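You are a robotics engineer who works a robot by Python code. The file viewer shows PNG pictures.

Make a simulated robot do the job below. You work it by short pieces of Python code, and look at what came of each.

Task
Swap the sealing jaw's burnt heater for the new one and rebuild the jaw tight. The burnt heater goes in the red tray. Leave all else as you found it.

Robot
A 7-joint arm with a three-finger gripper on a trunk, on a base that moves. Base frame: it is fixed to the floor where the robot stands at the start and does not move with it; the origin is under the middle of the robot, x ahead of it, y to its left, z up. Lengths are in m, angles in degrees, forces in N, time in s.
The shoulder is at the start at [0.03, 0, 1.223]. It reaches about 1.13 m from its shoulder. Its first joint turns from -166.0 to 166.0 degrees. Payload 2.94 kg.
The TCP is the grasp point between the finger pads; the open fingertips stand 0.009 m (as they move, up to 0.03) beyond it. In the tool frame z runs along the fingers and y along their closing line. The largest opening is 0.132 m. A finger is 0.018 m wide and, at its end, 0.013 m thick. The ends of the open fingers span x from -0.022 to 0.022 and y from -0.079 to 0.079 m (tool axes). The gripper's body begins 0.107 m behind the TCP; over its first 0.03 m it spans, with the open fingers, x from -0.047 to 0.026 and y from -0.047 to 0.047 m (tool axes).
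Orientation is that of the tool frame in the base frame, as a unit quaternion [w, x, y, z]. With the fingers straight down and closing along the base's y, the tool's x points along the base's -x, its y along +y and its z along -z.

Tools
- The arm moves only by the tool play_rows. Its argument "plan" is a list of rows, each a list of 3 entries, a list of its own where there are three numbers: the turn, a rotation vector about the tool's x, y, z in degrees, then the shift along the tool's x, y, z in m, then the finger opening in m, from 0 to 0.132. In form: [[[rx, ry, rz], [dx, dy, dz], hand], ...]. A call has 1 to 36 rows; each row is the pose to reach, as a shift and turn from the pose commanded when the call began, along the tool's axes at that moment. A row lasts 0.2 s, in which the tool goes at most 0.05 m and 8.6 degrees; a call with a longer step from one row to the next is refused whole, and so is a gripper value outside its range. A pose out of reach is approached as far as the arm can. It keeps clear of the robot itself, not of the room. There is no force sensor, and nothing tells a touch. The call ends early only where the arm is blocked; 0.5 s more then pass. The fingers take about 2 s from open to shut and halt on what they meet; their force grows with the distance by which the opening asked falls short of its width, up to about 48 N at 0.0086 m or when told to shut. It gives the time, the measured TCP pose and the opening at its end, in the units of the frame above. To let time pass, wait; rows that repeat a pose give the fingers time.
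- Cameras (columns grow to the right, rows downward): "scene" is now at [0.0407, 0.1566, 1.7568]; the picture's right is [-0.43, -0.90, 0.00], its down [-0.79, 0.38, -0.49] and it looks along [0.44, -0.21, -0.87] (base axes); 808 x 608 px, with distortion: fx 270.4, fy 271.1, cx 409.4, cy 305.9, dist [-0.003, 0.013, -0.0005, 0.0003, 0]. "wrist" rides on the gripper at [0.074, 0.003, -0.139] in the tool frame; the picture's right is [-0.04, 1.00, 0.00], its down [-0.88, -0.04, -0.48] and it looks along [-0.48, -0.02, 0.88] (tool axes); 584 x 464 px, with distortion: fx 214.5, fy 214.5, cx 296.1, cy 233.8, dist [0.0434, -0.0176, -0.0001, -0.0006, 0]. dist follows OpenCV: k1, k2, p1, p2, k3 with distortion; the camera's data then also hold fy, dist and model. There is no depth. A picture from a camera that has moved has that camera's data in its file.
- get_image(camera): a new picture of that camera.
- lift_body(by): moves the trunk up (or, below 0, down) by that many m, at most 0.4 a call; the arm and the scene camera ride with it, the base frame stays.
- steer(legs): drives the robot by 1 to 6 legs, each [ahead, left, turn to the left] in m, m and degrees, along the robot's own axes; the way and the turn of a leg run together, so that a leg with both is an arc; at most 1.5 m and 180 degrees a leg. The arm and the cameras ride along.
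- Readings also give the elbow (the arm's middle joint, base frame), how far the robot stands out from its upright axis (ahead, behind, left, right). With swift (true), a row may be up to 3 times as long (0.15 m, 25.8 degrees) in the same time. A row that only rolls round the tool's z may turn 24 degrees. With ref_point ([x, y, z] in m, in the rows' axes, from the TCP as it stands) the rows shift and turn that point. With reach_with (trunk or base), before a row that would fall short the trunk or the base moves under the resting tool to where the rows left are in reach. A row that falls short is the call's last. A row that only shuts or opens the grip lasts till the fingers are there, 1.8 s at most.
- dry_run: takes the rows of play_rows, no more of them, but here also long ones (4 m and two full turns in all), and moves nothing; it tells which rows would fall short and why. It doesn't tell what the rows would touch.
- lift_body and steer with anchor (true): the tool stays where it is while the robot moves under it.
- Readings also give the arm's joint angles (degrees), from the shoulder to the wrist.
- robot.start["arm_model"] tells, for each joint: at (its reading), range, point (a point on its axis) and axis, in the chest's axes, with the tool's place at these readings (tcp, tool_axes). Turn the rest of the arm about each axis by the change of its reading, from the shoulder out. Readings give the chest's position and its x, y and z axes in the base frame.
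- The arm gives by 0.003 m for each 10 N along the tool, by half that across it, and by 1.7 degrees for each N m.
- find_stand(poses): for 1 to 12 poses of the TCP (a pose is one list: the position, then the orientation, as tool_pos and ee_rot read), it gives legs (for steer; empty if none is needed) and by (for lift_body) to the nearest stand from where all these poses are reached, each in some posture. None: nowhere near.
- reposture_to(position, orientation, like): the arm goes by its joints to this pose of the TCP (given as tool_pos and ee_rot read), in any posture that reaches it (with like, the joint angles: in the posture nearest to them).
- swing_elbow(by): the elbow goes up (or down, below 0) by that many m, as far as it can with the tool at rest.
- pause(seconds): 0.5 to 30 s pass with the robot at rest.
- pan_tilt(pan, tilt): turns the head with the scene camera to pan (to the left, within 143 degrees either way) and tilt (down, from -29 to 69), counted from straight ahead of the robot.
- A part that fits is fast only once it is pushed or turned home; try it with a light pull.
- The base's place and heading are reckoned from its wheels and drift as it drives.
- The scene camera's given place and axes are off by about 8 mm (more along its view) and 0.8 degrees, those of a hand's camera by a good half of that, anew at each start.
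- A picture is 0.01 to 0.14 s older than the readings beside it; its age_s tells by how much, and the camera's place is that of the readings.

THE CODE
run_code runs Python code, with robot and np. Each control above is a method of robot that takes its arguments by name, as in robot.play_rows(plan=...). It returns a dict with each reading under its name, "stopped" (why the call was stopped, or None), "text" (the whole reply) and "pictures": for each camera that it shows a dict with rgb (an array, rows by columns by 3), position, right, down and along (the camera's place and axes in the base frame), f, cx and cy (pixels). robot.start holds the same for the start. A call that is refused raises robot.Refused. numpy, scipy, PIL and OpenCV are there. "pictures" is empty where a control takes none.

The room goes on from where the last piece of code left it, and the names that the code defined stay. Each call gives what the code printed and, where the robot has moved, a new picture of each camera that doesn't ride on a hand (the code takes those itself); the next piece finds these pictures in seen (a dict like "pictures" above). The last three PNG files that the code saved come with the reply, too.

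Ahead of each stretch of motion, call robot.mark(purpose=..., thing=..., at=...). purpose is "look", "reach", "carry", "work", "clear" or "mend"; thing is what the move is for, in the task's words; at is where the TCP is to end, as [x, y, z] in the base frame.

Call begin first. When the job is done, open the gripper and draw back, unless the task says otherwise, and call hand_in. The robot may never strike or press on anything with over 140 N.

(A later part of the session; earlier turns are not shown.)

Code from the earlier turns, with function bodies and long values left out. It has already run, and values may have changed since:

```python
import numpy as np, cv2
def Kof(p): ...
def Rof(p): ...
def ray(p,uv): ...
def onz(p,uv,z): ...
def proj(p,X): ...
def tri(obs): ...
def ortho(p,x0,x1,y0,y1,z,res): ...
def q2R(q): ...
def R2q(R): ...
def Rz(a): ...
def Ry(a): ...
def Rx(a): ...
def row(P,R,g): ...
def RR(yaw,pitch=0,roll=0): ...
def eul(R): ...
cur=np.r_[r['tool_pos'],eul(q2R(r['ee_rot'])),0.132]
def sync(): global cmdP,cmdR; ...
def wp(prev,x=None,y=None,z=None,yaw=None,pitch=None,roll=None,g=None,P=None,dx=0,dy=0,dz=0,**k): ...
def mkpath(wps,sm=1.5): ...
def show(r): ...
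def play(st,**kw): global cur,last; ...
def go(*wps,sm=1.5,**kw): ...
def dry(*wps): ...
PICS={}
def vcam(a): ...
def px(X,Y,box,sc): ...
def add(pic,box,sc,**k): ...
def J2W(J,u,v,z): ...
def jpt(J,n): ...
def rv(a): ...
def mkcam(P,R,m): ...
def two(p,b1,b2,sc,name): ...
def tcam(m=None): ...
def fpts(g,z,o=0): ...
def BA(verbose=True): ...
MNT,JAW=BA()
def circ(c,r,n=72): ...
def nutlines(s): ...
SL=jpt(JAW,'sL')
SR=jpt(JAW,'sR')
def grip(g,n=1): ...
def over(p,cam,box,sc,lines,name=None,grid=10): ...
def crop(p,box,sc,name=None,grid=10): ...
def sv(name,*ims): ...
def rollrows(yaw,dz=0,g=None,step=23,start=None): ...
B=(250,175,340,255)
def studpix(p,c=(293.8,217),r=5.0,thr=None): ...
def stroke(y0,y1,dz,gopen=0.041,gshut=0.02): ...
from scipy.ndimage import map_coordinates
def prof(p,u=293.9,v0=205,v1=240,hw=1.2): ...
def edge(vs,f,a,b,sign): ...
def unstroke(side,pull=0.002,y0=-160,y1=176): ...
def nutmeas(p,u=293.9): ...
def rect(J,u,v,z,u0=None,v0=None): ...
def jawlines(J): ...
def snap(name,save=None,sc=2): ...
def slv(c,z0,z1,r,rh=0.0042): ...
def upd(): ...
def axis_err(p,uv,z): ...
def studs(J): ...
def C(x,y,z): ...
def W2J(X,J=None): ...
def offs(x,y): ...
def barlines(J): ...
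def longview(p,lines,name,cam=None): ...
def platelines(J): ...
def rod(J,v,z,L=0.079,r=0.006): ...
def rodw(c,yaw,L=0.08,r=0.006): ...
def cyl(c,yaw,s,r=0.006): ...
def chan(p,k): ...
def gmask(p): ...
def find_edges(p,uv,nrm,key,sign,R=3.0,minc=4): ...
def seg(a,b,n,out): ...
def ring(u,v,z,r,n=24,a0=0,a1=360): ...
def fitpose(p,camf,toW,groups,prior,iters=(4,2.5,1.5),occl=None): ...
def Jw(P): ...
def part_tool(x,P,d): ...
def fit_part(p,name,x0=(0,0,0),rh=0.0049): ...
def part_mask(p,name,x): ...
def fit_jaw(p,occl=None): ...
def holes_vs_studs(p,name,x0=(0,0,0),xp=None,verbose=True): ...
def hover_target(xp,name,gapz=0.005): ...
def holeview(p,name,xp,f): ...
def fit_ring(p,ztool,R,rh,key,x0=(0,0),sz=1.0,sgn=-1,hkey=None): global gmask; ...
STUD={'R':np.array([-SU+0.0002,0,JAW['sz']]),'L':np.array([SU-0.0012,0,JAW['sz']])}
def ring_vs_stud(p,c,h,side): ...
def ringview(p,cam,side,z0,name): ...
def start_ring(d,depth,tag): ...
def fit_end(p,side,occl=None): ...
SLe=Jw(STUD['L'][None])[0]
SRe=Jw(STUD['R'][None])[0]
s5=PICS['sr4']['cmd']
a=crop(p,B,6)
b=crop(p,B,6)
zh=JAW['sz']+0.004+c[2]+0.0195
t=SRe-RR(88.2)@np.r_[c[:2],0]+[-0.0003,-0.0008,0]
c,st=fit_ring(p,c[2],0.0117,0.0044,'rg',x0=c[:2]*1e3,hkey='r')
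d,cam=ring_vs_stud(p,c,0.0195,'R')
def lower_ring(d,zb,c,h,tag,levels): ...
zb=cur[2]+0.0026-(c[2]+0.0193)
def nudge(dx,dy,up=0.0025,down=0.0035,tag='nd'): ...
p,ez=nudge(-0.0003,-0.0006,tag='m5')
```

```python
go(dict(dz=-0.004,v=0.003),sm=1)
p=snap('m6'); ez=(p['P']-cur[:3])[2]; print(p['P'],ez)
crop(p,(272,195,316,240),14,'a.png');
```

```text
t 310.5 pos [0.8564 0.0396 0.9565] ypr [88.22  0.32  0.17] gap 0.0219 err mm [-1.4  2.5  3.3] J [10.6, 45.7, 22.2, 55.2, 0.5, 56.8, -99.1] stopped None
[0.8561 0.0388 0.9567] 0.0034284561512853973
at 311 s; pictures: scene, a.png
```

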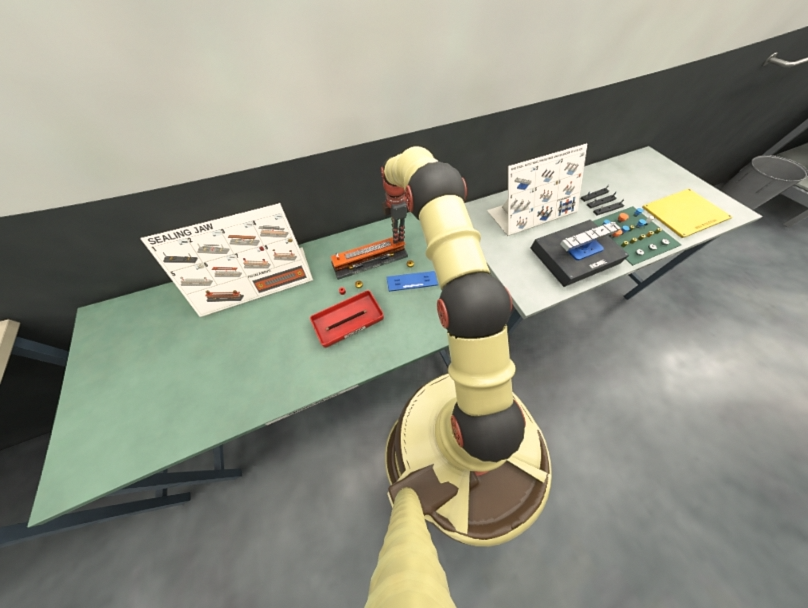

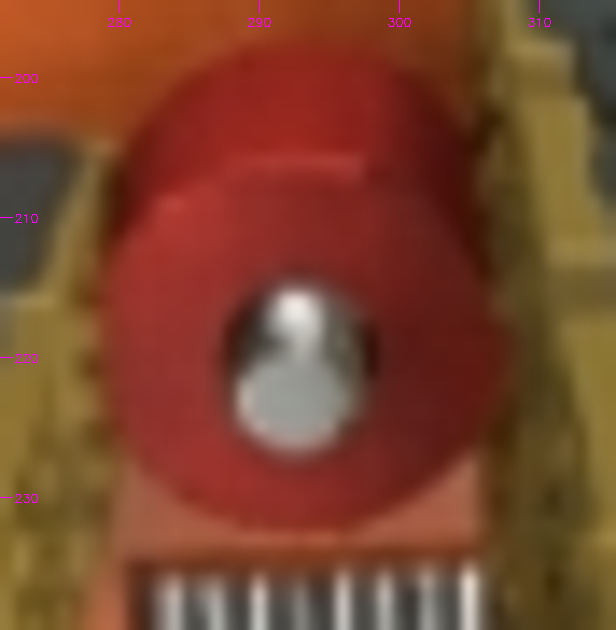

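```python
robot.mark(purpose='carry',thing='right red sleeve',at=[SR[0],SR[1],0.9495])
go(dict(dz=-0.0087,v=0.004),sm=1)
q=snap('m7'); print(q['P'],(q['P']-cur[:3])[2])
sv('b.png',crop(q,(272,195,316,240),12),crop(PICS['sr2'],(272,195,316,240),12))
assert q['P'][2]<0.9515
grip(0.037)
s5=PICS['sl4']['cmd']
robot.mark(purpose='reach',thing='left red sleeve',at=list(PICS['sl4']['P']))
tx,ty=0.7555-0.0005,0.3205-0.001
go(dict(z=0.985,v=0.025),dict(P=C(0.83,0.08,0.995)),dict(P=C(tx+0.008,ty-0.025,0.965)),dict(P=C(tx,ty,0.935)),dict(P=C(tx,ty,0.91),v=0.02))
p=snap('m8'); print(p['P'])
c,st=fit_ring(p,p['P'][2]-0.8668,0.0117,0.0044,'rg',hkey='r'); print(c,st)
crop(p,B,7,'a.png');
```

```text
t 311.7 pos [0.8573 0.0395 0.9482] ypr [88.22  0.32  0.01] gap 0.0219 err mm [-0.5  2.4  3.7] J [10.6, 46.2, 22.4, 55.1, 0.5, 56.1, -99.1] stopped None
[0.8567 0.0395 0.9482] 0.0036838600005185684
t 313.3 pos [0.8579 0.0381 0.947 ] ypr [88.22  0.32  0.33] gap 0.037 err mm [0.1 1.  2.5] J [10.6, 46.3, 22.4, 55.0, 0.4, 56.1, -99.0] stopped None
t 316.9 pos [0.7555 0.3182 0.911 ] ypr [88.22  0.16  0.  ] gap 0.037 err mm [-0.5 -0.5  3.2] J [-12.4, 33.3, 32.2, 72.0, 0.2, 42.1, -75.9] stopped None
[0.7548 0.3185 0.9115]
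[-0.0013 -0.      0.0451] [(20, -0.01), (32, 0.17)]
at 317 s; pictures: scene, b.png, a.png
```

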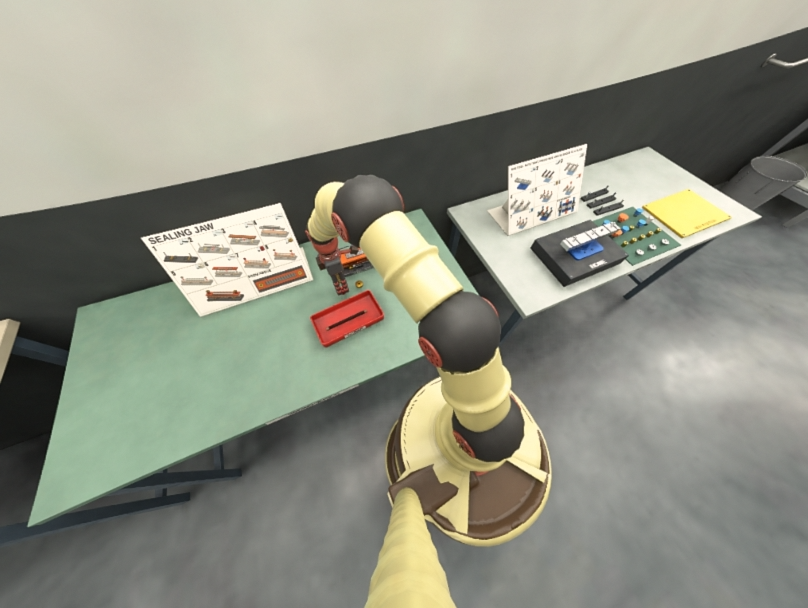

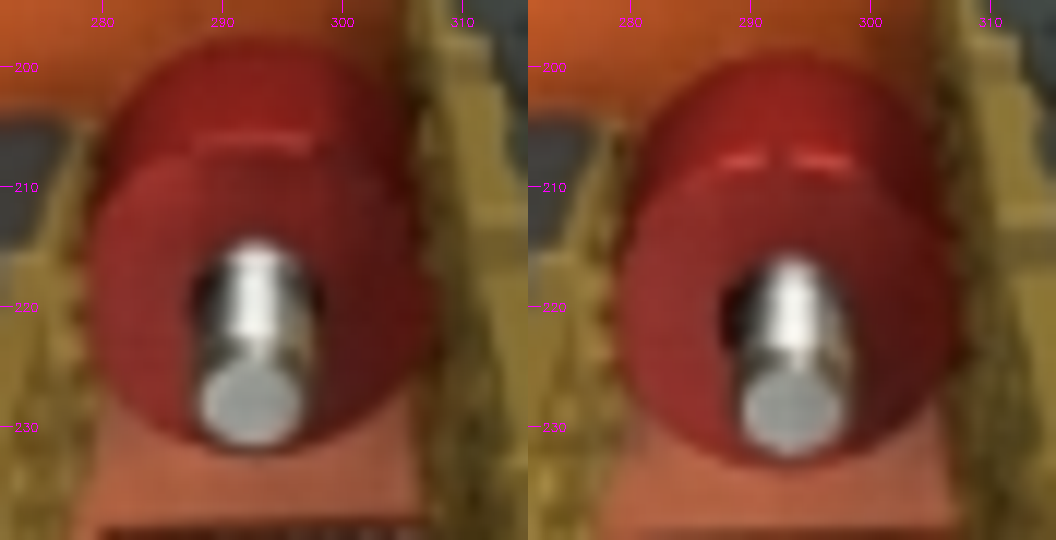

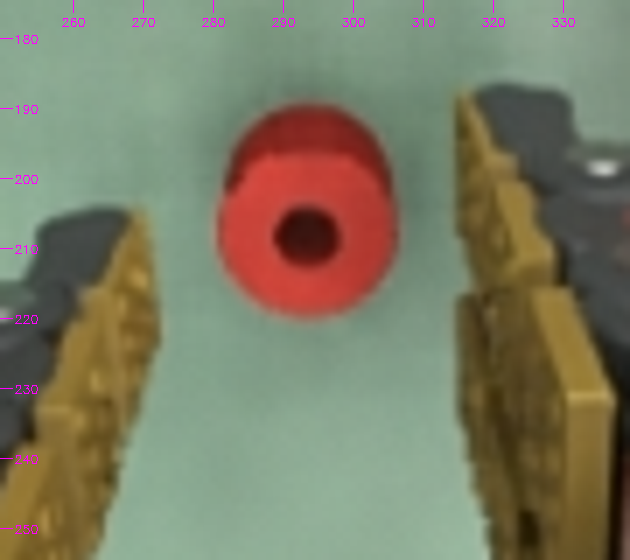

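```python
d=p['Rt']@(c-[0,0,0.0152])
go(dict(dx=d[0]*0.5,dy=d[1]*0.5,dz=d[2],v=0.012))
grip(0.016)
p=snap('o2'); c,st=fit_ring(p,0.0152,0.0117,0.0044,'rg',hkey='r'); print(c,st,p['P'])
robot.mark(purpose='carry',thing='left red sleeve',at=[SL[0],SL[1],0.9495])
zh=JAW['sz']+0.004+c[2]+0.0195
t=SLe-RR(88.2)@np.r_[c[:2],0]+[0.0002,-0.0003,0]
go(dict(dz=0.04,v=0.025),dict(P=C(0.785,0.312,0.992),v=0.04),dict(P=C(t[0],t[1],1.002),v=0.035),dict(P=C(t[0],t[1],zh),v=0.008))
p=snap('o3'); c,st=fit_ring(p,c[2],0.0117,0.0044,'rg',x0=c[:2]*1e3,hkey='r'); print(st); d,cam=ring_vs_stud(p,c,0.0195,'L'); ringview(p,cam,'L',0.9151,'a.png')
```

```text
t 318.2 pos [0.7561 0.3193 0.8822] ypr [88.38  0.16  0.  ] gap 0.037 err mm [ 0.1 -0.1  4.3] J [-12.6, 35.8, 33.0, 70.9, 0.2, 39.9, -75.8] stopped None
t 319.8 pos [0.756  0.3192 0.8825] ypr [88.38  0.08  0.08] gap 0.0225 err mm [-0.  -0.2  4.6] J [-12.6, 35.8, 32.9, 70.9, 0.1, 40.1, -75.7] stopped None
[-0.0008  0.0008  0.0156] [(20, -0.01), (32, 0.11)] [0.755  0.3196 0.8819]
t 322.4 pos [0.8652 0.2856 0.989 ] ypr [88.22  0.08  0.08] gap 0.0225 err mm [-1.7  0.4  3.1] J [-8.3, 44.2, 20.9, 55.3, 0.0, 59.3, -79.9] stopped None
[(20, 0.04), (32, 0.06)]
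 ring [-1.   0.8 16.1] vs stud: readings [-1.1  0.2  3.5] picture [-0.9  0.4  1. ] [(48, -0.15), (44, -0.16), (5, -0.21), (2, 0.6)]
at 322 s; pictures: scene, a.png
```

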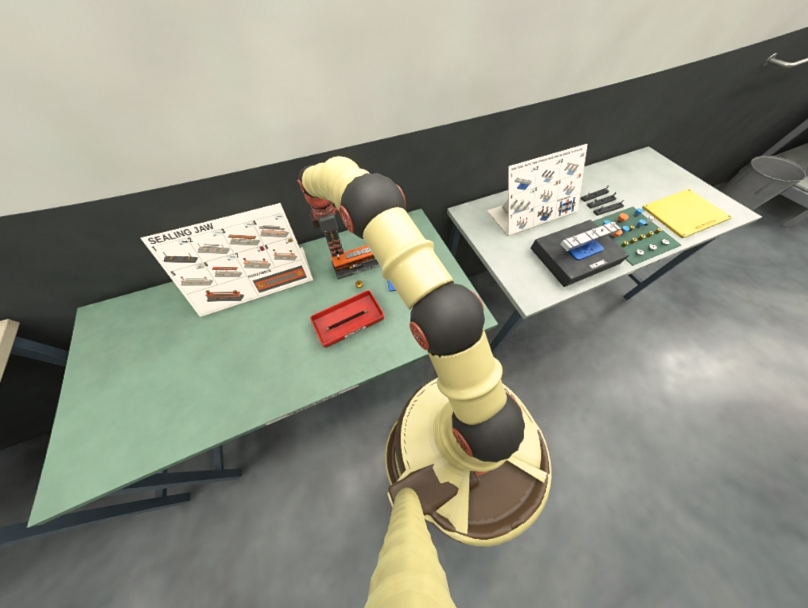

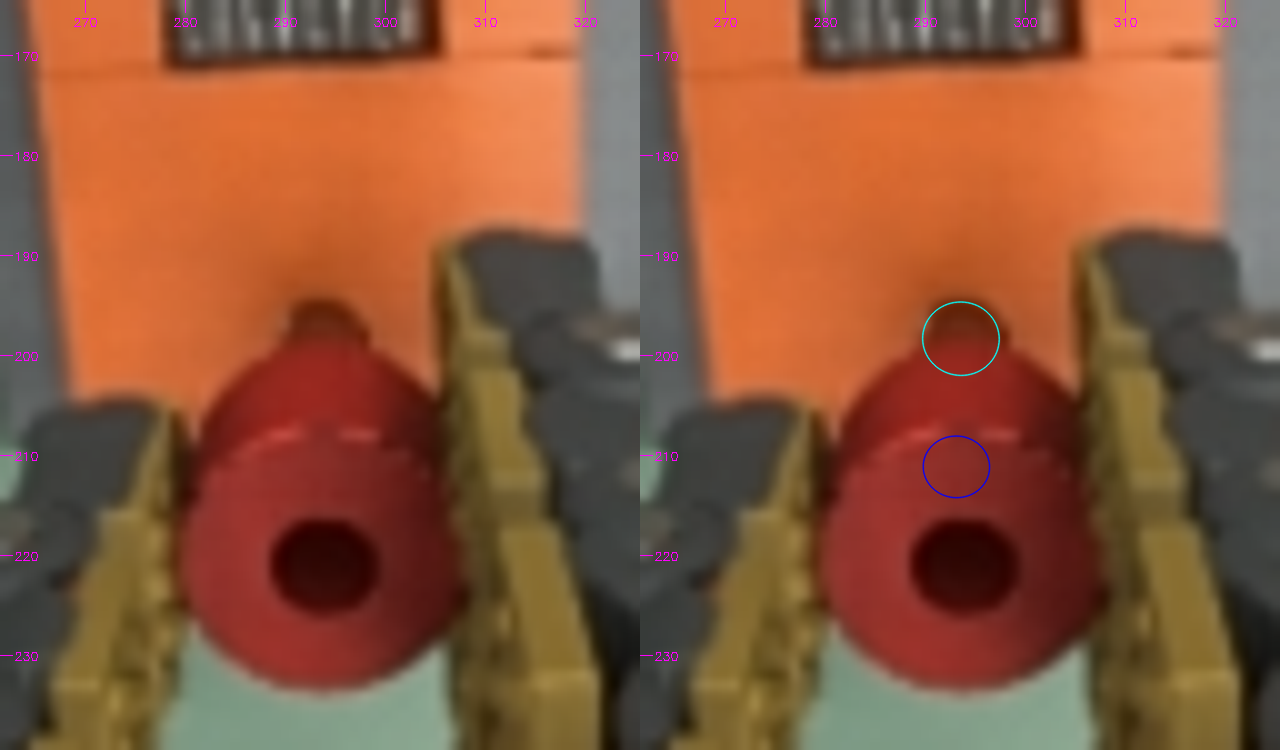

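```python
def lower_ring(d,zb,tag,levels,lim=0.0052):
    p,ez=start_ring(np.r_[d[:2],zb-JAW['sz']],0.0075,tag+'a'); zb=JAW['sz']-0.0075; ims=[crop(p,(262,185,326,250),8)]
    for k,z in enumerate(levels):
        if ez>lim: print('caught'); break
        go(dict(dz=z-zb,v=0.006),sm=1); zb=z
        p=snap(tag+'b%d'%k); ez=(p['P']-cur[:3])[2]; print(' underside asked',z,'z error',round(ez*1e3,1)); ims.append(crop(p,(262,185,326,250),8))
    sv('a.png',*ims); return p,ez
zb=cur[2]+0.0028-(c[2]+0.0190)
p,ez=lower_ring(np.array([-0.0005,0.0002]),zb,'o4',[0.9235,0.9128])
print(p['P'],PICS['sl2']['P'])
```

```text
t 323.6 pos [0.8664 0.2865 0.9809] ypr [88.38  0.08 -0.08] gap 0.0225 err mm [-1.   1.5  6.6] J [-8.3, 45.0, 20.9, 54.8, 0.2, 58.8, -80.0] stopped None
 z error 7.0
caught
[0.8653 0.2865 0.9814] [0.8636 0.2879 0.9494]
at 324 s; pictures: scene, a.png
```

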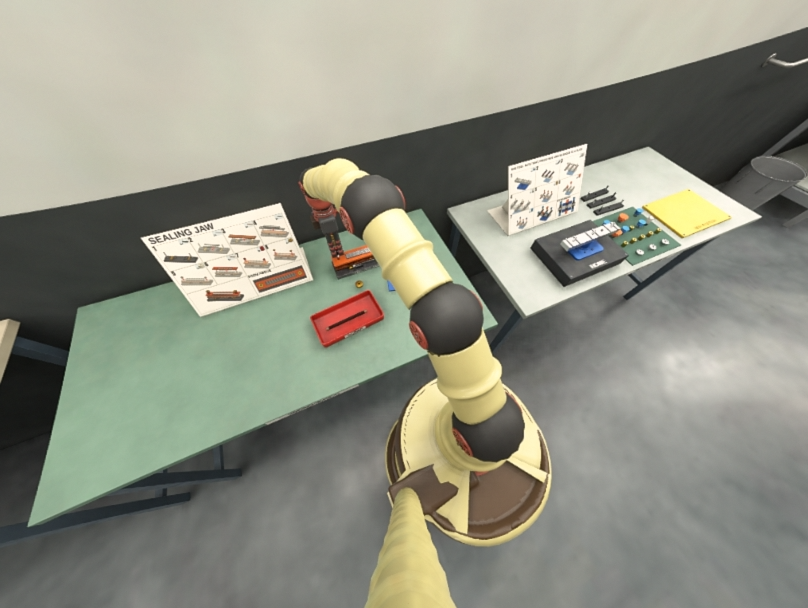

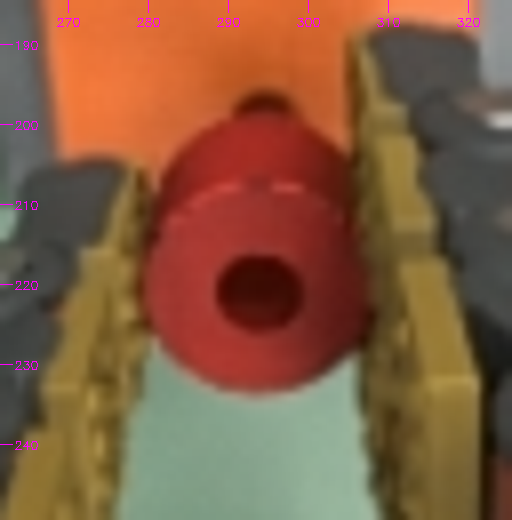

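```python
c2_,st=fit_ring(p,c[2],0.0117,0.0044,'rg',x0=c[:2]*1e3,hkey='r'); d,cam=ring_vs_stud(p,c2_,0.0195,'L'); ringview(p,cam,'L',0.9151,'a.png')
print('for comparison, on the stud:')
for n,cc_,h_ in [('f10',[-0.0003,0,0.0222],0.0118),('f11',[-0.0003,0,0.0222],0.0118)]: ring_vs_stud(PICS[n],np.array(cc_),h_,'L')
for n in ['m4a','m4b0','m5','m6','m7']: ring_vs_stud(PICS[n],np.array([0.0003,0,0.016]),0.0195,'R')
```

```text
ring [-1.2  0.8 16.5] vs stud: readings [-0.4  0.6 -4.1] picture [ 0.3  1.  -6.4] [(48, -0.13), (43, -0.14), (5, -0.18), (2, 0.23)]
for comparison, on the stud:
 ring [-0.3  0.  22.2] vs stud: readings [-0.8  1.1 -6.1] picture [-0.1  1.4 -8. ] [(48, -0.11), (44, -0.13), (8, -0.09), (8, 0.01)]
 ring [-0.3  0.  22.2] vs stud: readings [ -0.2   1.4 -54.9] picture [  0.6   1.8 -56.5] [(45, -0.07), (40, -0.08), (8, 0.02), (8, -0.12)]
 ring [ 0.3  0.  16. ] vs stud: readings [-0.2 -0.4 -4.6] picture [-0.2  1.4 -5.1] [(27, -0.06), (7, -0.62), (40, -0.05)]
 ring [ 0.3  0.  16. ] vs stud: readings [ -0.    0.4 -21.3] picture [  0.1   1.7 -21.8] [(27, -0.04), (10, -0.66), (40, -0.03)]
 ring [ 0.3  0.  16. ] vs stud: readings [ -0.7   0.5 -22.7] picture [ -0.5   1.6 -23.3] [(27, -0.05), (9, -0.96), (40, -0.03)]
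 ring [ 0.3  0.  16. ] vs stud: readings [ -1.    0.9 -28.3] picture [ -0.3   1.8 -28.7] [(28, -0.0), (9, -0.63), (40, -0.03)]
 ring [ 0.3  0.  16. ] vs stud: readings [ -0.5   1.6 -36.8] picture [ -0.2   1.9 -37.4] [(29, -0.02), (10, -0.3), (40, -0.01)]
at 324 s; pictures: a.png
```

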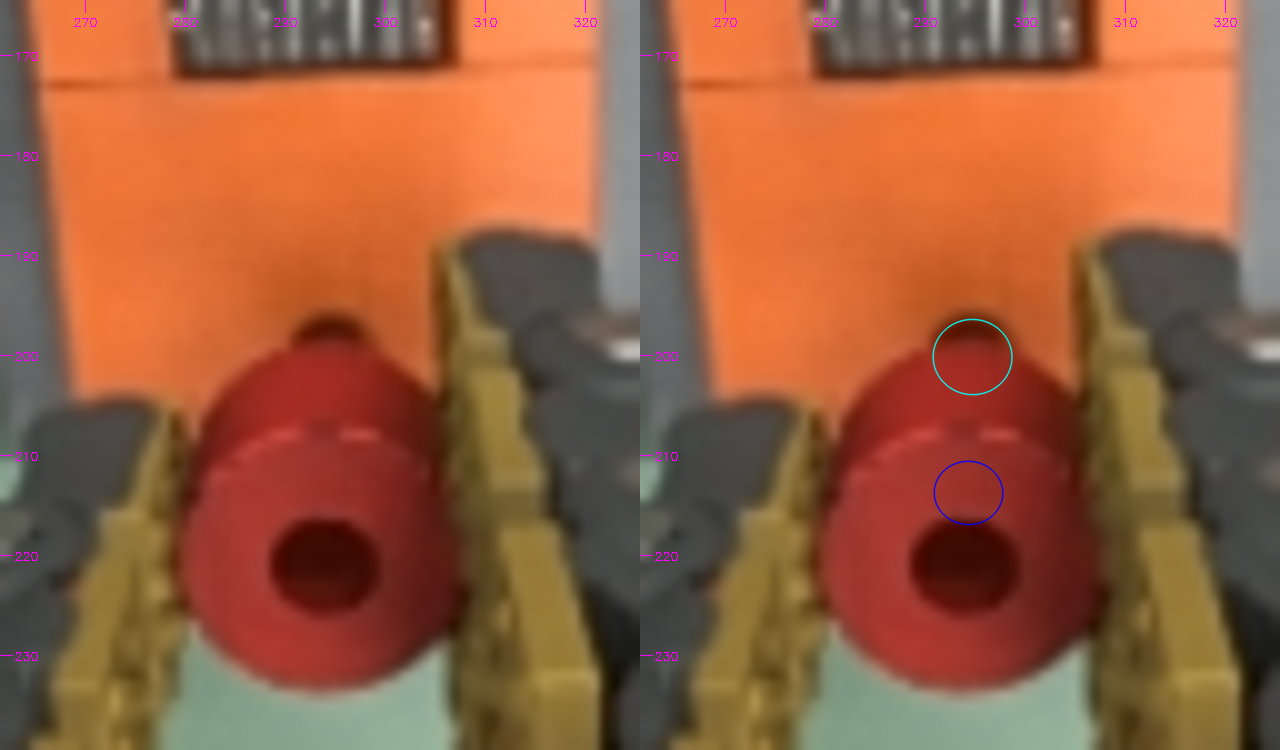

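```python
robot.mark(purpose='mend',thing='left red sleeve',at=[SL[0],SL[1],0.9495])
p,ez=nudge(-0.0002,0.0008,up=0.004,down=0.005,tag='o5')
d,cam=ring_vs_stud(p,c2_,0.0195,'L'); ringview(p,cam,'L',0.9151,'a.png')
```

```text
t 324.8 pos [0.867  0.2867 0.9758] ypr [88.3  -0.    0.16] gap 0.0225 err mm [-0.2  0.9  2.5] J [-8.3, 45.4, 21.0, 54.7, 0.1, 58.8, -79.9] stopped None
 z error 2.7 [0.8669 0.2871 0.9761]
 ring [-1.2  0.8 16.5] vs stud: readings [ 1.   1.2 -9.4] picture [  0.5   2.  -12. ] [(48, -0.14), (43, -0.14), (5, -0.15), (2, 0.07)]
at 325 s; pictures: scene, a.png
```

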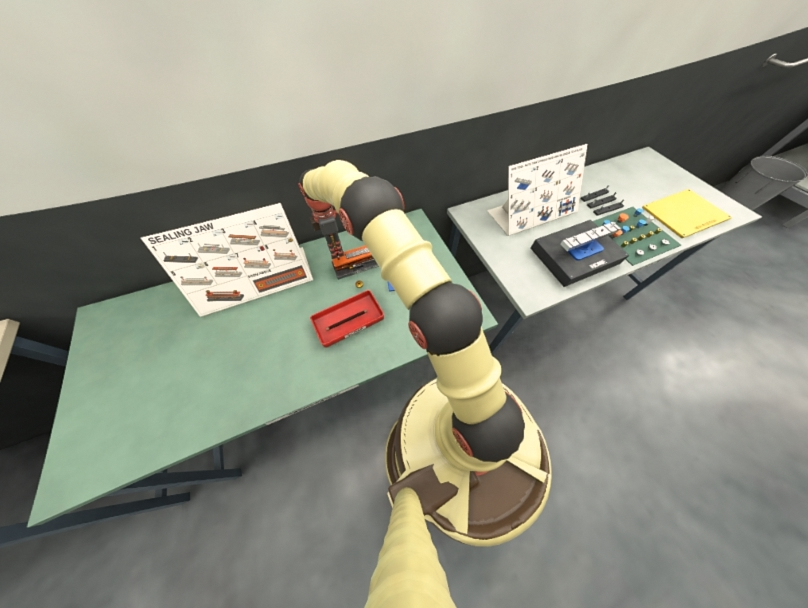

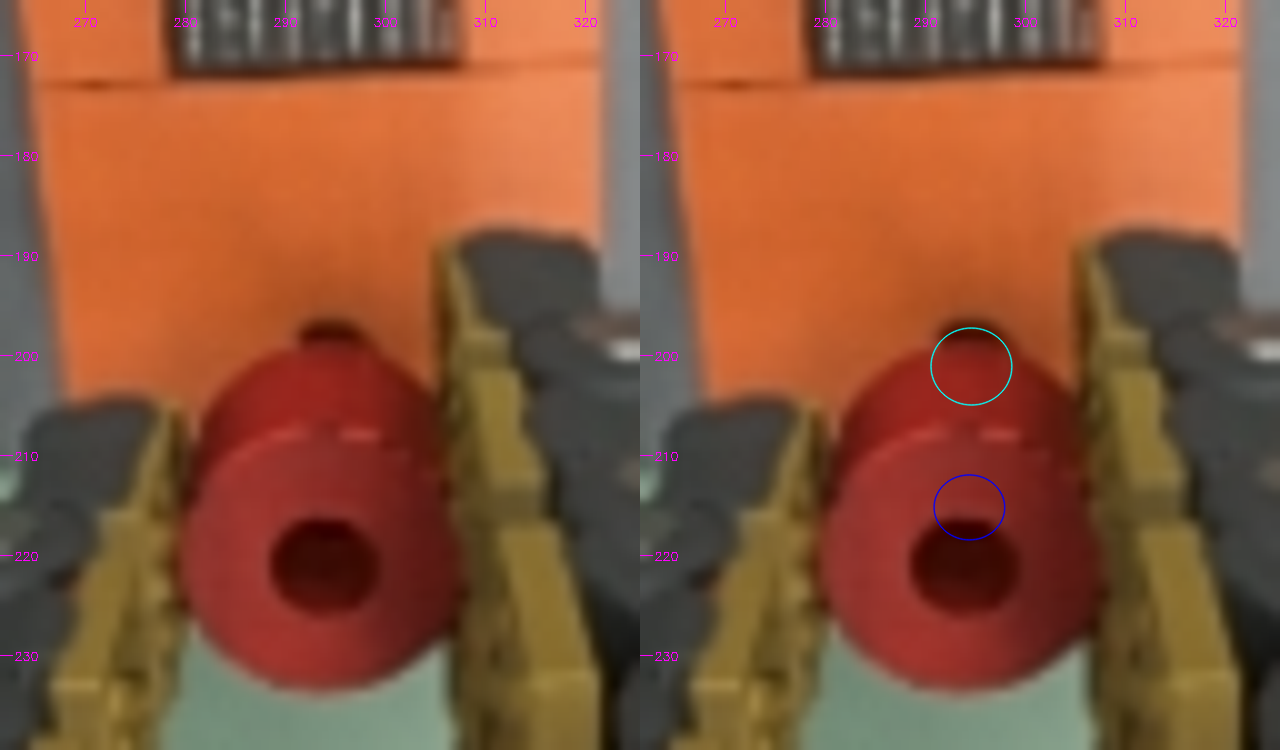

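```python
robot.mark(purpose='carry',thing='left red sleeve',at=[SL[0],SL[1],0.9495])
go(dict(dx=-0.0002,z=0.9578-0.0028,v=0.006),sm=1)
p=snap('o6'); ez=(p['P']-cur[:3])[2]; print(p['P'],ez); ims=[crop(p,(272,195,316,240),10)]
if ez<0.0052:
    go(dict(z=0.9492-0.0028-0.0015,v=0.005),sm=1)
    p=snap('o7'); ez=(p['P']-cur[:3])[2]; print(p['P'],ez); ims.append(crop(p,(272,195,316,240),10))
sv('a.png',*ims,crop(PICS['sl2'],(272,195,316,240),10))
```

```text
t 326.1 pos [0.8664 0.2866 0.9582] ypr [88.22  0.16  0.33] gap 0.0225 err mm [-0.6  0.8  3.2] J [-8.3, 46.7, 21.3, 54.3, 0.3, 57.6, -80.1] stopped None
[0.8659 0.2874 0.9577] 0.002667340487354952
t 327.3 pos [0.8662 0.2881 0.9484] ypr [88.3   0.08  0.08] gap 0.0225 err mm [-0.8  2.3  3.5] J [-8.3, 47.3, 21.6, 54.1, 0.2, 56.8, -80.0] stopped None
[0.866  0.2883 0.9489] 0.004022401823557509
at 327 s; pictures: scene, a.png
```

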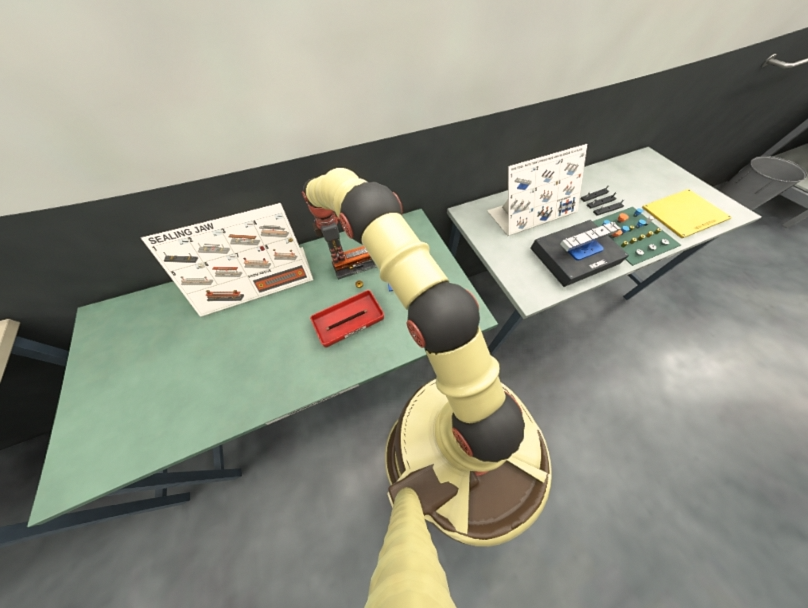

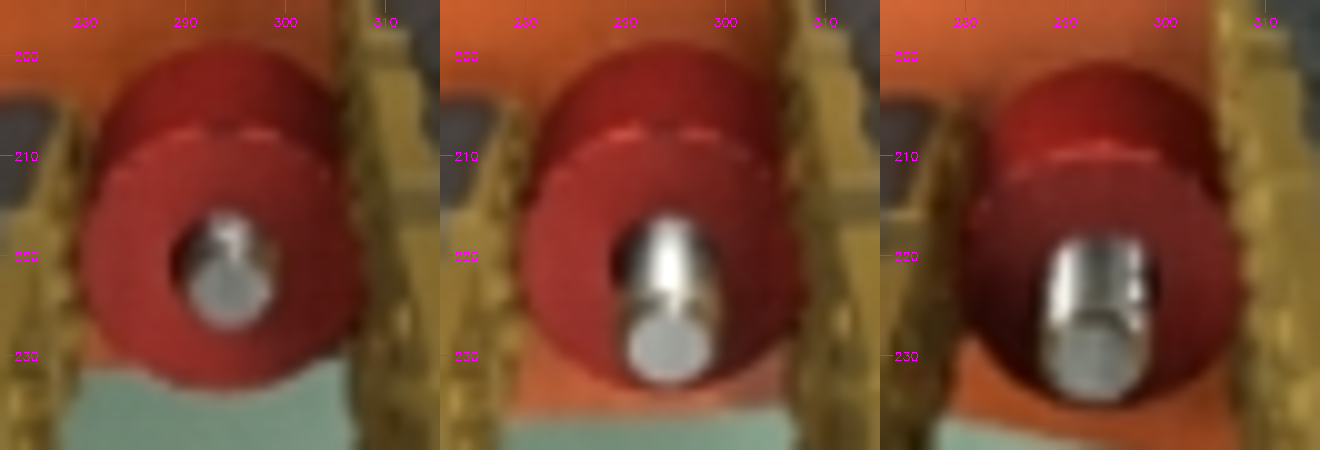

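```python
grip(0.038)
tx,ty=0.758,0.2495
robot.mark(purpose='reach',thing='left brass nut',at=[tx,ty,0.882])
go(dict(z=0.985,v=0.025),dict(P=C(0.83,0.277,0.992),g=0.044,v=0.035),dict(P=C(tx+0.008,ty+0.003,0.965)),dict(P=C(tx,ty,0.935)),dict(P=C(tx,ty,0.903),v=0.02))
p=snap('u1'); print(p['P'])
c,st=fit_ring(p,p['P'][2]-0.8618,0.015,0.0044,'red',hkey='r'); print(c,st)
a=crop(p,B,6)
assert np.hypot(*c[:2])<0.004
d=p['Rt']@(c-[0,0,0.0203])
go(dict(dx=d[0]*0.7,dy=d[1]*0.7,dz=d[2],v=0.012))
grip(0.02)
p=snap('u2'); c,st=fit_ring(p,0.0200,0.015,0.0044,'red',hkey='r'); print(c,st,p['P'])
b=crop(p,B,6)
robot.mark(purpose='carry',thing='left brass nut',at=[SL[0],SL[1],0.974])
zh=JAW['sz']+0.004+c[2]+0.0140
t=SLe-RR(88.2)@np.r_[c[:2],0]+[0.0004,0.0010,0]
go(dict(dz=0.04,v=0.025),dict(P=C(0.785,0.26,0.992),v=0.04),dict(P=C(t[0],t[1],1.002),v=0.035),dict(P=C(t[0],t[1],zh),v=0.008))
p=snap('u3'); c,st=fit_ring(p,c[2],0.015,0.0044,'red',x0=c[:2]*1e3,hkey='r'); print(st); d,cam=ring_vs_stud(p,c,0.0145,'L')
S=Jw(STUD['L'][None])[0]
sv('a.png',crop(p,(262,165,326,240),10),over(p,cam,(262,165,326,240),10,[circ([S[0],S[1],0.9151],0.0115),circ(S,0.003)])); sv('b.png',a,b)
```

```text
t 328.1 pos [0.8676 0.2866 0.9479] ypr [88.22 -0.    0.16] gap 0.0383 err mm [0.6 0.8 3. ] J [-8.4, 47.1, 21.7, 54.3, 0.1, 56.6, -79.9] stopped None
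t 330.1 pos [0.7575 0.2496 0.9029] ypr [88.3  -0.    0.16] gap 0.0432 err mm [-1.5  0.9  2.1] J [-6.5, 32.7, 33.0, 73.3, 0.1, 40.7, -81.8] stopped None
[0.757  0.2498 0.9029]
[-0.     -0.0011  0.0422] [(20, 0.06), (32, 0.33)]
t 331.2 pos [0.7595 0.2513 0.8801] ypr [88.22 -0.16 -0.  ] gap 0.0432 err mm [-0.2  2.6  1.2] J [-6.5, 35.0, 33.5, 72.1, 0.1, 39.2, -81.8] stopped None
t 332.8 pos [0.758  0.2498 0.8824] ypr [88.22 -0.24  0.08] gap 0.0281 err mm [-1.7  1.1  3.5] J [-6.5, 34.9, 33.4, 72.2, -0.1, 39.3, -81.6] stopped None
[-0.0008  0.0007  0.0207] [(20, 0.01), (32, 0.15)] [0.7579 0.2494 0.8812]
t 335.1 pos [0.8665 0.2858 0.9884] ypr [88.38 -0.08  0.24] gap 0.0281 err mm [-0.6 -0.7  2.9] J [-8.4, 44.7, 20.6, 54.9, -0.1, 59.6, -79.8] stopped None
[(20, -0.02), (32, 0.01)]
 ring [-0.7  0.8 20.8] vs stud: readings [0.4 0.3 3.5] picture [0.2 0.9 1. ] [(48, -0.16), (43, -0.15), (5, -0.29), (3, 0.17)]
at 335 s; pictures: scene, a.png, b.png
```

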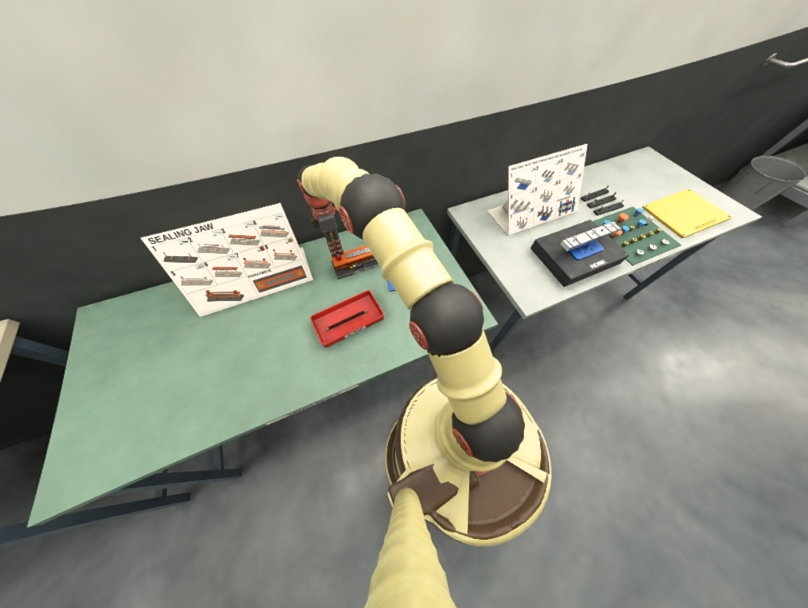

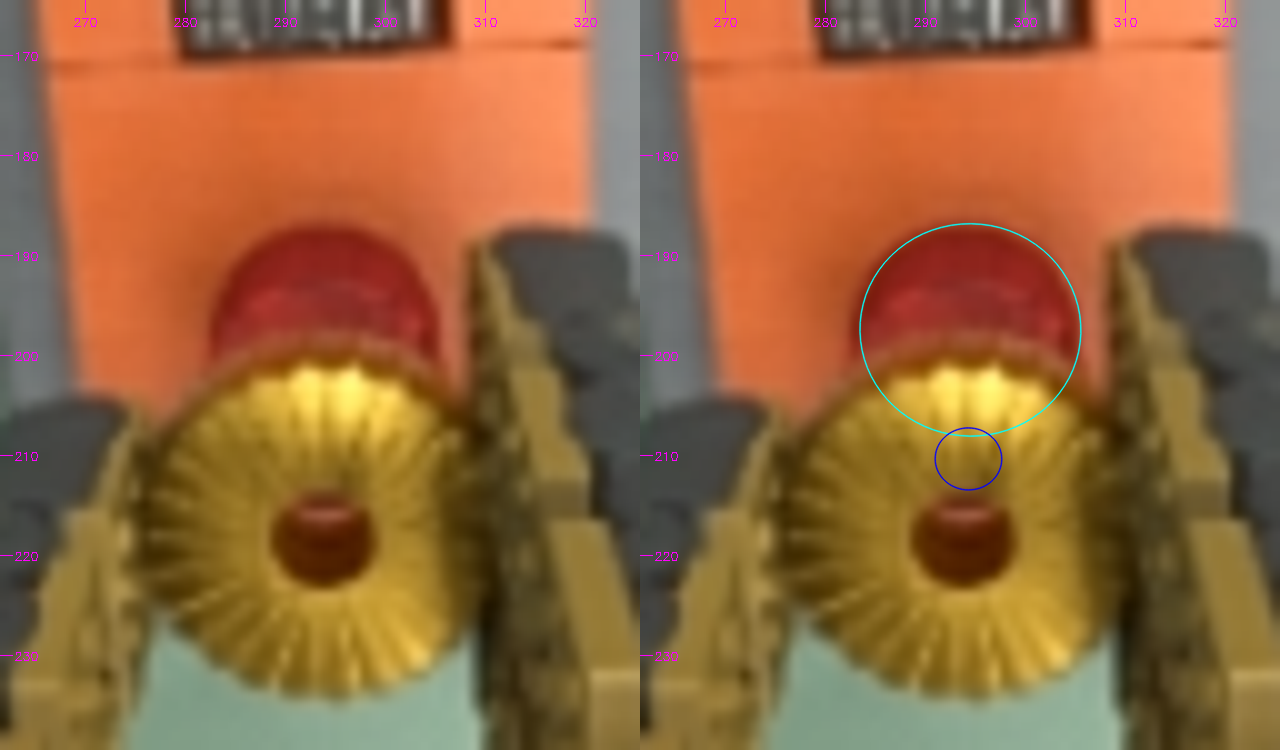

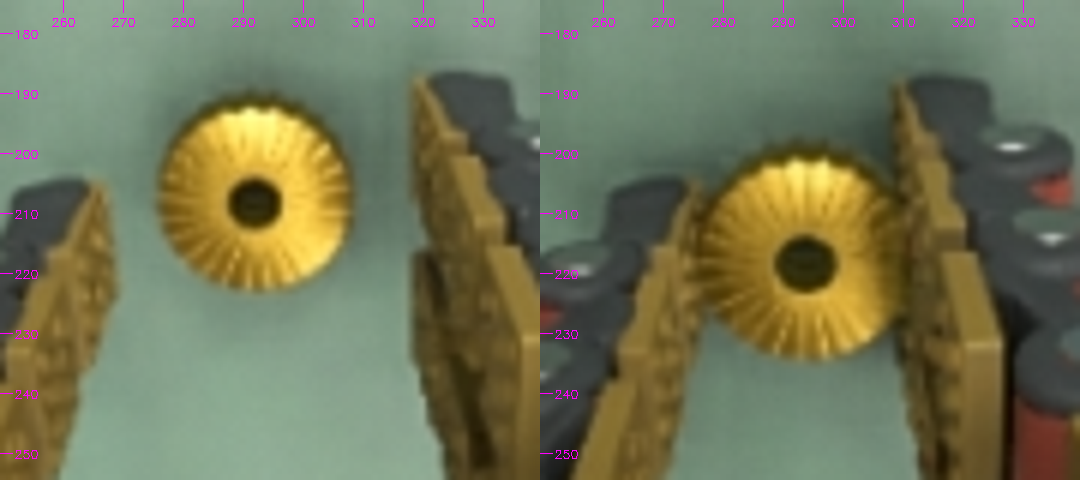

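```python
go(dict(dy=0.0007,dz=-0.001,n=1),dict(z=0.9775-0.0028,v=0.004),sm=1)
p=snap('u4'); ez=(p['P']-cur[:3])[2]; print(p['P'],ez); ring_vs_stud(p,c,0.0145,'L'); ims=[crop(p,(272,195,316,240),10)]
if ez<0.0048:
    go(dict(z=0.9748-0.0028-0.002,v=0.003),sm=1)
    p=snap('u5'); ez=(p['P']-cur[:3])[2]; print(p['P'],ez,nutmeas(p)); ims.append(crop(p,(272,195,316,240),10))
sv('a.png',*ims,crop(PICS['nl0'],(272,195,316,240),10))
```

```text
t 336.5 pos [0.8662 0.2876 0.9785] ypr [88.38 -0.08  0.24] gap 0.0281 err mm [-0.9  0.4  3.8] J [-8.4, 45.3, 20.9, 54.8, 0.0, 58.9, -79.8] stopped None
[0.8655 0.2876 0.978 ] 0.0032630603609887787
 ring [-0.7  0.8 20.8] vs stud: readings [-0.3  1.2 -6.8] picture [ 0.4  1.8 -9.3] [(47, -0.13), (42, -0.16), (4, -0.18), (2, 0.1)]
t 337.3 pos [0.8662 0.288  0.9735] ypr [88.38 -0.08  0.24] gap 0.0281 err mm [-0.9  0.8  3.5] J [-8.4, 45.6, 21.0, 54.7, 0.0, 58.5, -79.7] stopped None
[0.8652 0.2885 0.973 ] 0.0029630603609888118 [219.07 222.91 234.4    3.84  15.32]
at 337 s; pictures: scene, a.png
```

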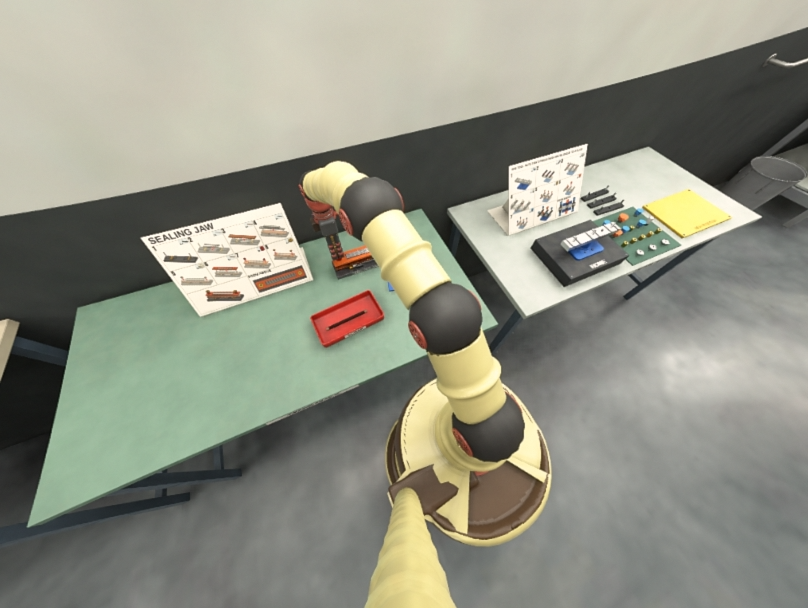

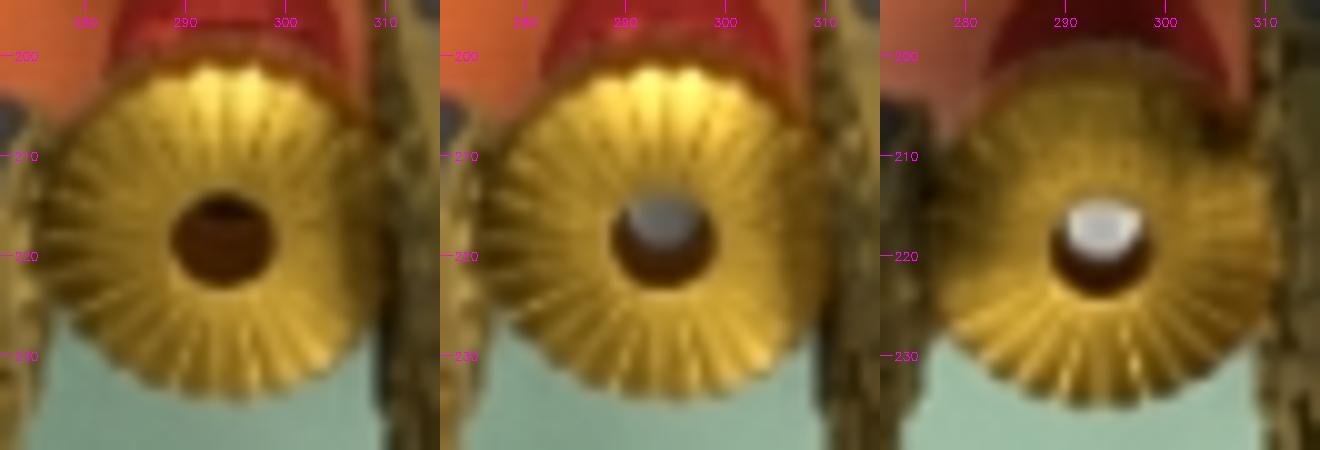

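```python
robot.mark(purpose='work',thing='left brass nut',at=[SL[0],SL[1],0.969])
a=wp(cur,dz=-0.001,dx=-0.0002,dy=0.0002); play([a]+rollrows(-160,dz=-0.0012,start=a,step=20))
p=snap('v0'); print(p['P'],(p['P']-cur[:3])[2],nutmeas(p)); TIGHT={'L':248.}
sv('a.png',crop(PICS['u5'],(272,195,316,240),10),crop(p,(272,195,316,240),10),crop(PICS['nl0'],(272,195,316,240),10))
```

```text
t 341.0 pos [0.8651 0.2895 0.9716] ypr [-160.08    0.32   -0.17] gap 0.0281 err mm [-1.8  2.1  3.8] J [-8.4, 45.3, 22.6, 53.2, 0.1, 58.9, 168.5] stopped None
[0.8647 0.2892 0.9717] 0.003934127738692839 [219.7  222.89 234.44   3.18  14.74]
at 341 s; pictures: scene, a.png
```

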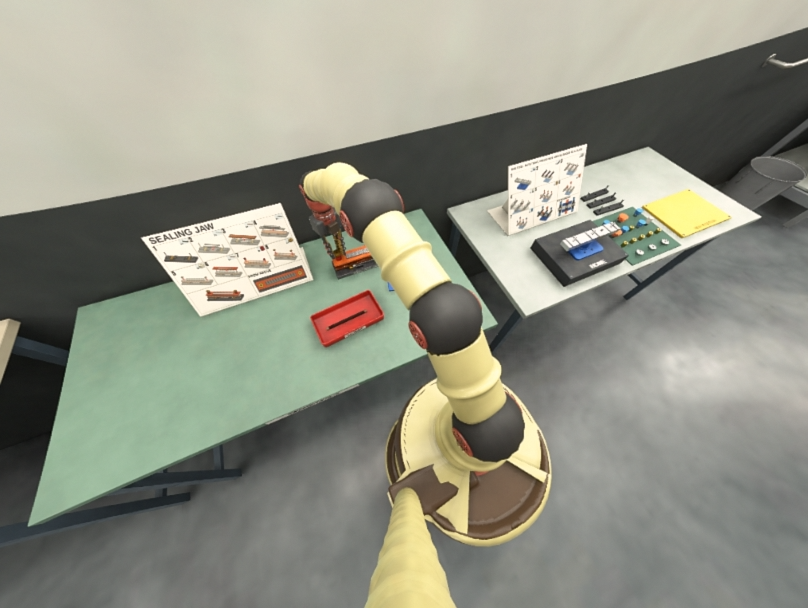

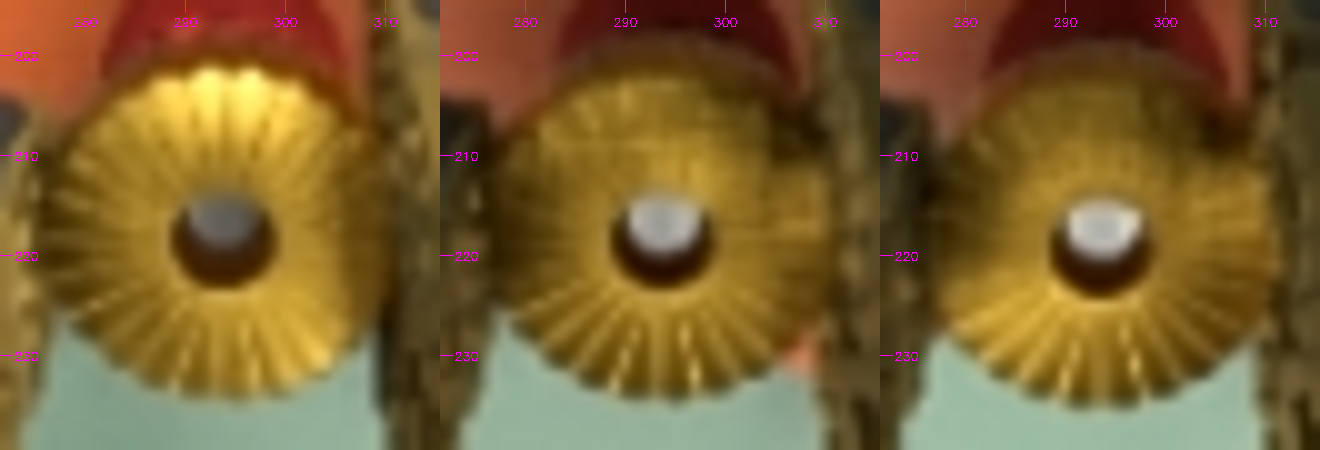

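```python
go(dict(dz=0.004,n=1),sm=1)
p=snap('v0p'); print(p['P'],(p['P']-cur[:3])[2],nutmeas(p))
```

```text
t 341.5 pos [0.8652 0.2895 0.9716] ypr [-160.19    0.32   -0.17] gap 0.0281 err mm [-1.7  2.1 -0.2] J [-8.4, 45.0, 22.6, 53.5, 0.2, 58.8, 168.5] stopped None
[0.8649 0.2892 0.9717] -0.00011573406953657717 [219.69 222.94 234.44   3.24  14.74]
at 342 s; pictures: scene
```

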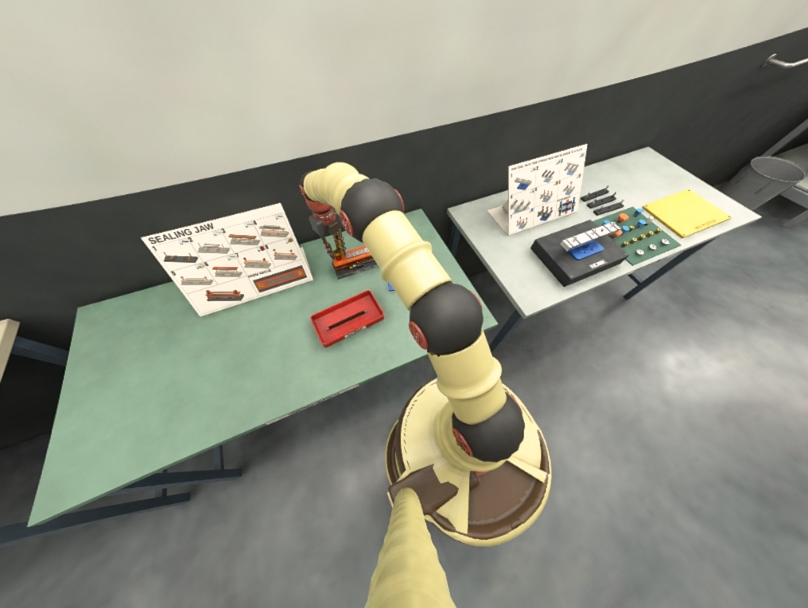

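```python
def knurl(p):
    c=(293.6,218.0); a=np.radians(np.arange(0,360,1.0)); L=p['rgb'].astype(float)[...,:2].mean(2)
    f=np.mean([map_coordinates(L,[c[1]+r*0.92*np.sin(a),c[0]+r*np.cos(a)],order=3) for r in np.arange(10,15.5,0.5)],0)
    from scipy.ndimage import gaussian_filter1d as gf
    f=(f-gf(f,6,mode='wrap'))/gf(f,6,mode='wrap'); F=np.fft.rfft(f); k=20+np.argmax(abs(F[20:40])); return k,round(float(abs(F[k])),1),round(float(np.degrees(np.angle(F[k]))),0)
for n in ['n4','n5','n6','n7','u5','v0']: print(n,knurl(PICS[n]))
def yawerr(p): return round(float((eul(p['Rt'])[0]-p['cmd'][3]+180)%360-180),2)
def regrip(side,y0):
    rem=max(1440-TIGHT[side],0); zn=0.9666+rem/360*0.00125
    a=wp(cur,g=0.041); rows=[a]+rollrows(y0,dz=zn-a[2],start=a); return rows+[wp(rows[-1],g=0.02)]
def tstroke(side,y0,y1):
    rows=regrip(side,y0); rows+=rollrows(y1,dz=-(y0-y1)/360*0.00125,start=rows[-1]); TIGHT[side]+=y0-y1
    return play(rows)
ims=[]
for k in range(3):
    tstroke('L',176,-160); p=snap('v%d'%(k+1)); m=nutmeas(p); print(TIGHT,m,'yaw lag',yawerr(p),knurl(p)); ims.append(crop(p,(272,195,316,240),8))
    if yawerr(p)>1.0: break
sv('a.png',*ims,crop(PICS['n4'],(272,195,316,240),8))
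```

```text
n4 (np.int64(26), 8.9, 157.0)
n5 (np.int64(25), 7.7, -106.0)
n6 (np.int64(27), 7.7, 92.0)
n7 (np.int64(24), 9.8, -143.0)
u5 (np.int64(25), 6.5, -142.0)
v0 (np.int64(26), 8.2, 131.0)
t 350.5 pos [0.866  0.2877 0.9712] ypr [-160.08   -0.23    0.04] gap 0.0279 err mm [-0.9  0.3  1.6] J [-8.4, 45.5, 21.1, 54.9, 0.1, 58.1, 168.6] stopped None
{'L': 584.0} [220.62 223.39 234.8    2.77  14.19] yaw lag -0.11 (np.int64(27), 7.0, -81.0)
t 359.6 pos [0.8657 0.2884 0.9715] ypr [-159.85    0.15   -0.49] gap 0.0281 err mm [-1.2  1.   3.1] J [-8.3, 46.0, 20.3, 55.4, 0.5, 58.1, 168.0] stopped None
{'L': 920.0} [221.   223.19 234.41   2.19  13.41] yaw lag 0.13 (np.int64(26), 7.6, 23.0)
t 368.7 pos [0.8661 0.2878 0.9687] ypr [-160.19    0.13    0.09] gap 0.0276 err mm [-0.8  0.4  1.5] J [-8.4, 46.2, 19.9, 55.8, 0.0, 57.8, 168.6] stopped None
{'L': 1256.0} [221.2  223.1  234.38   1.91  13.18] yaw lag -0.12 (np.int64(26), 7.4, 21.0)
at 369 s; pictures: scene, a.png
```

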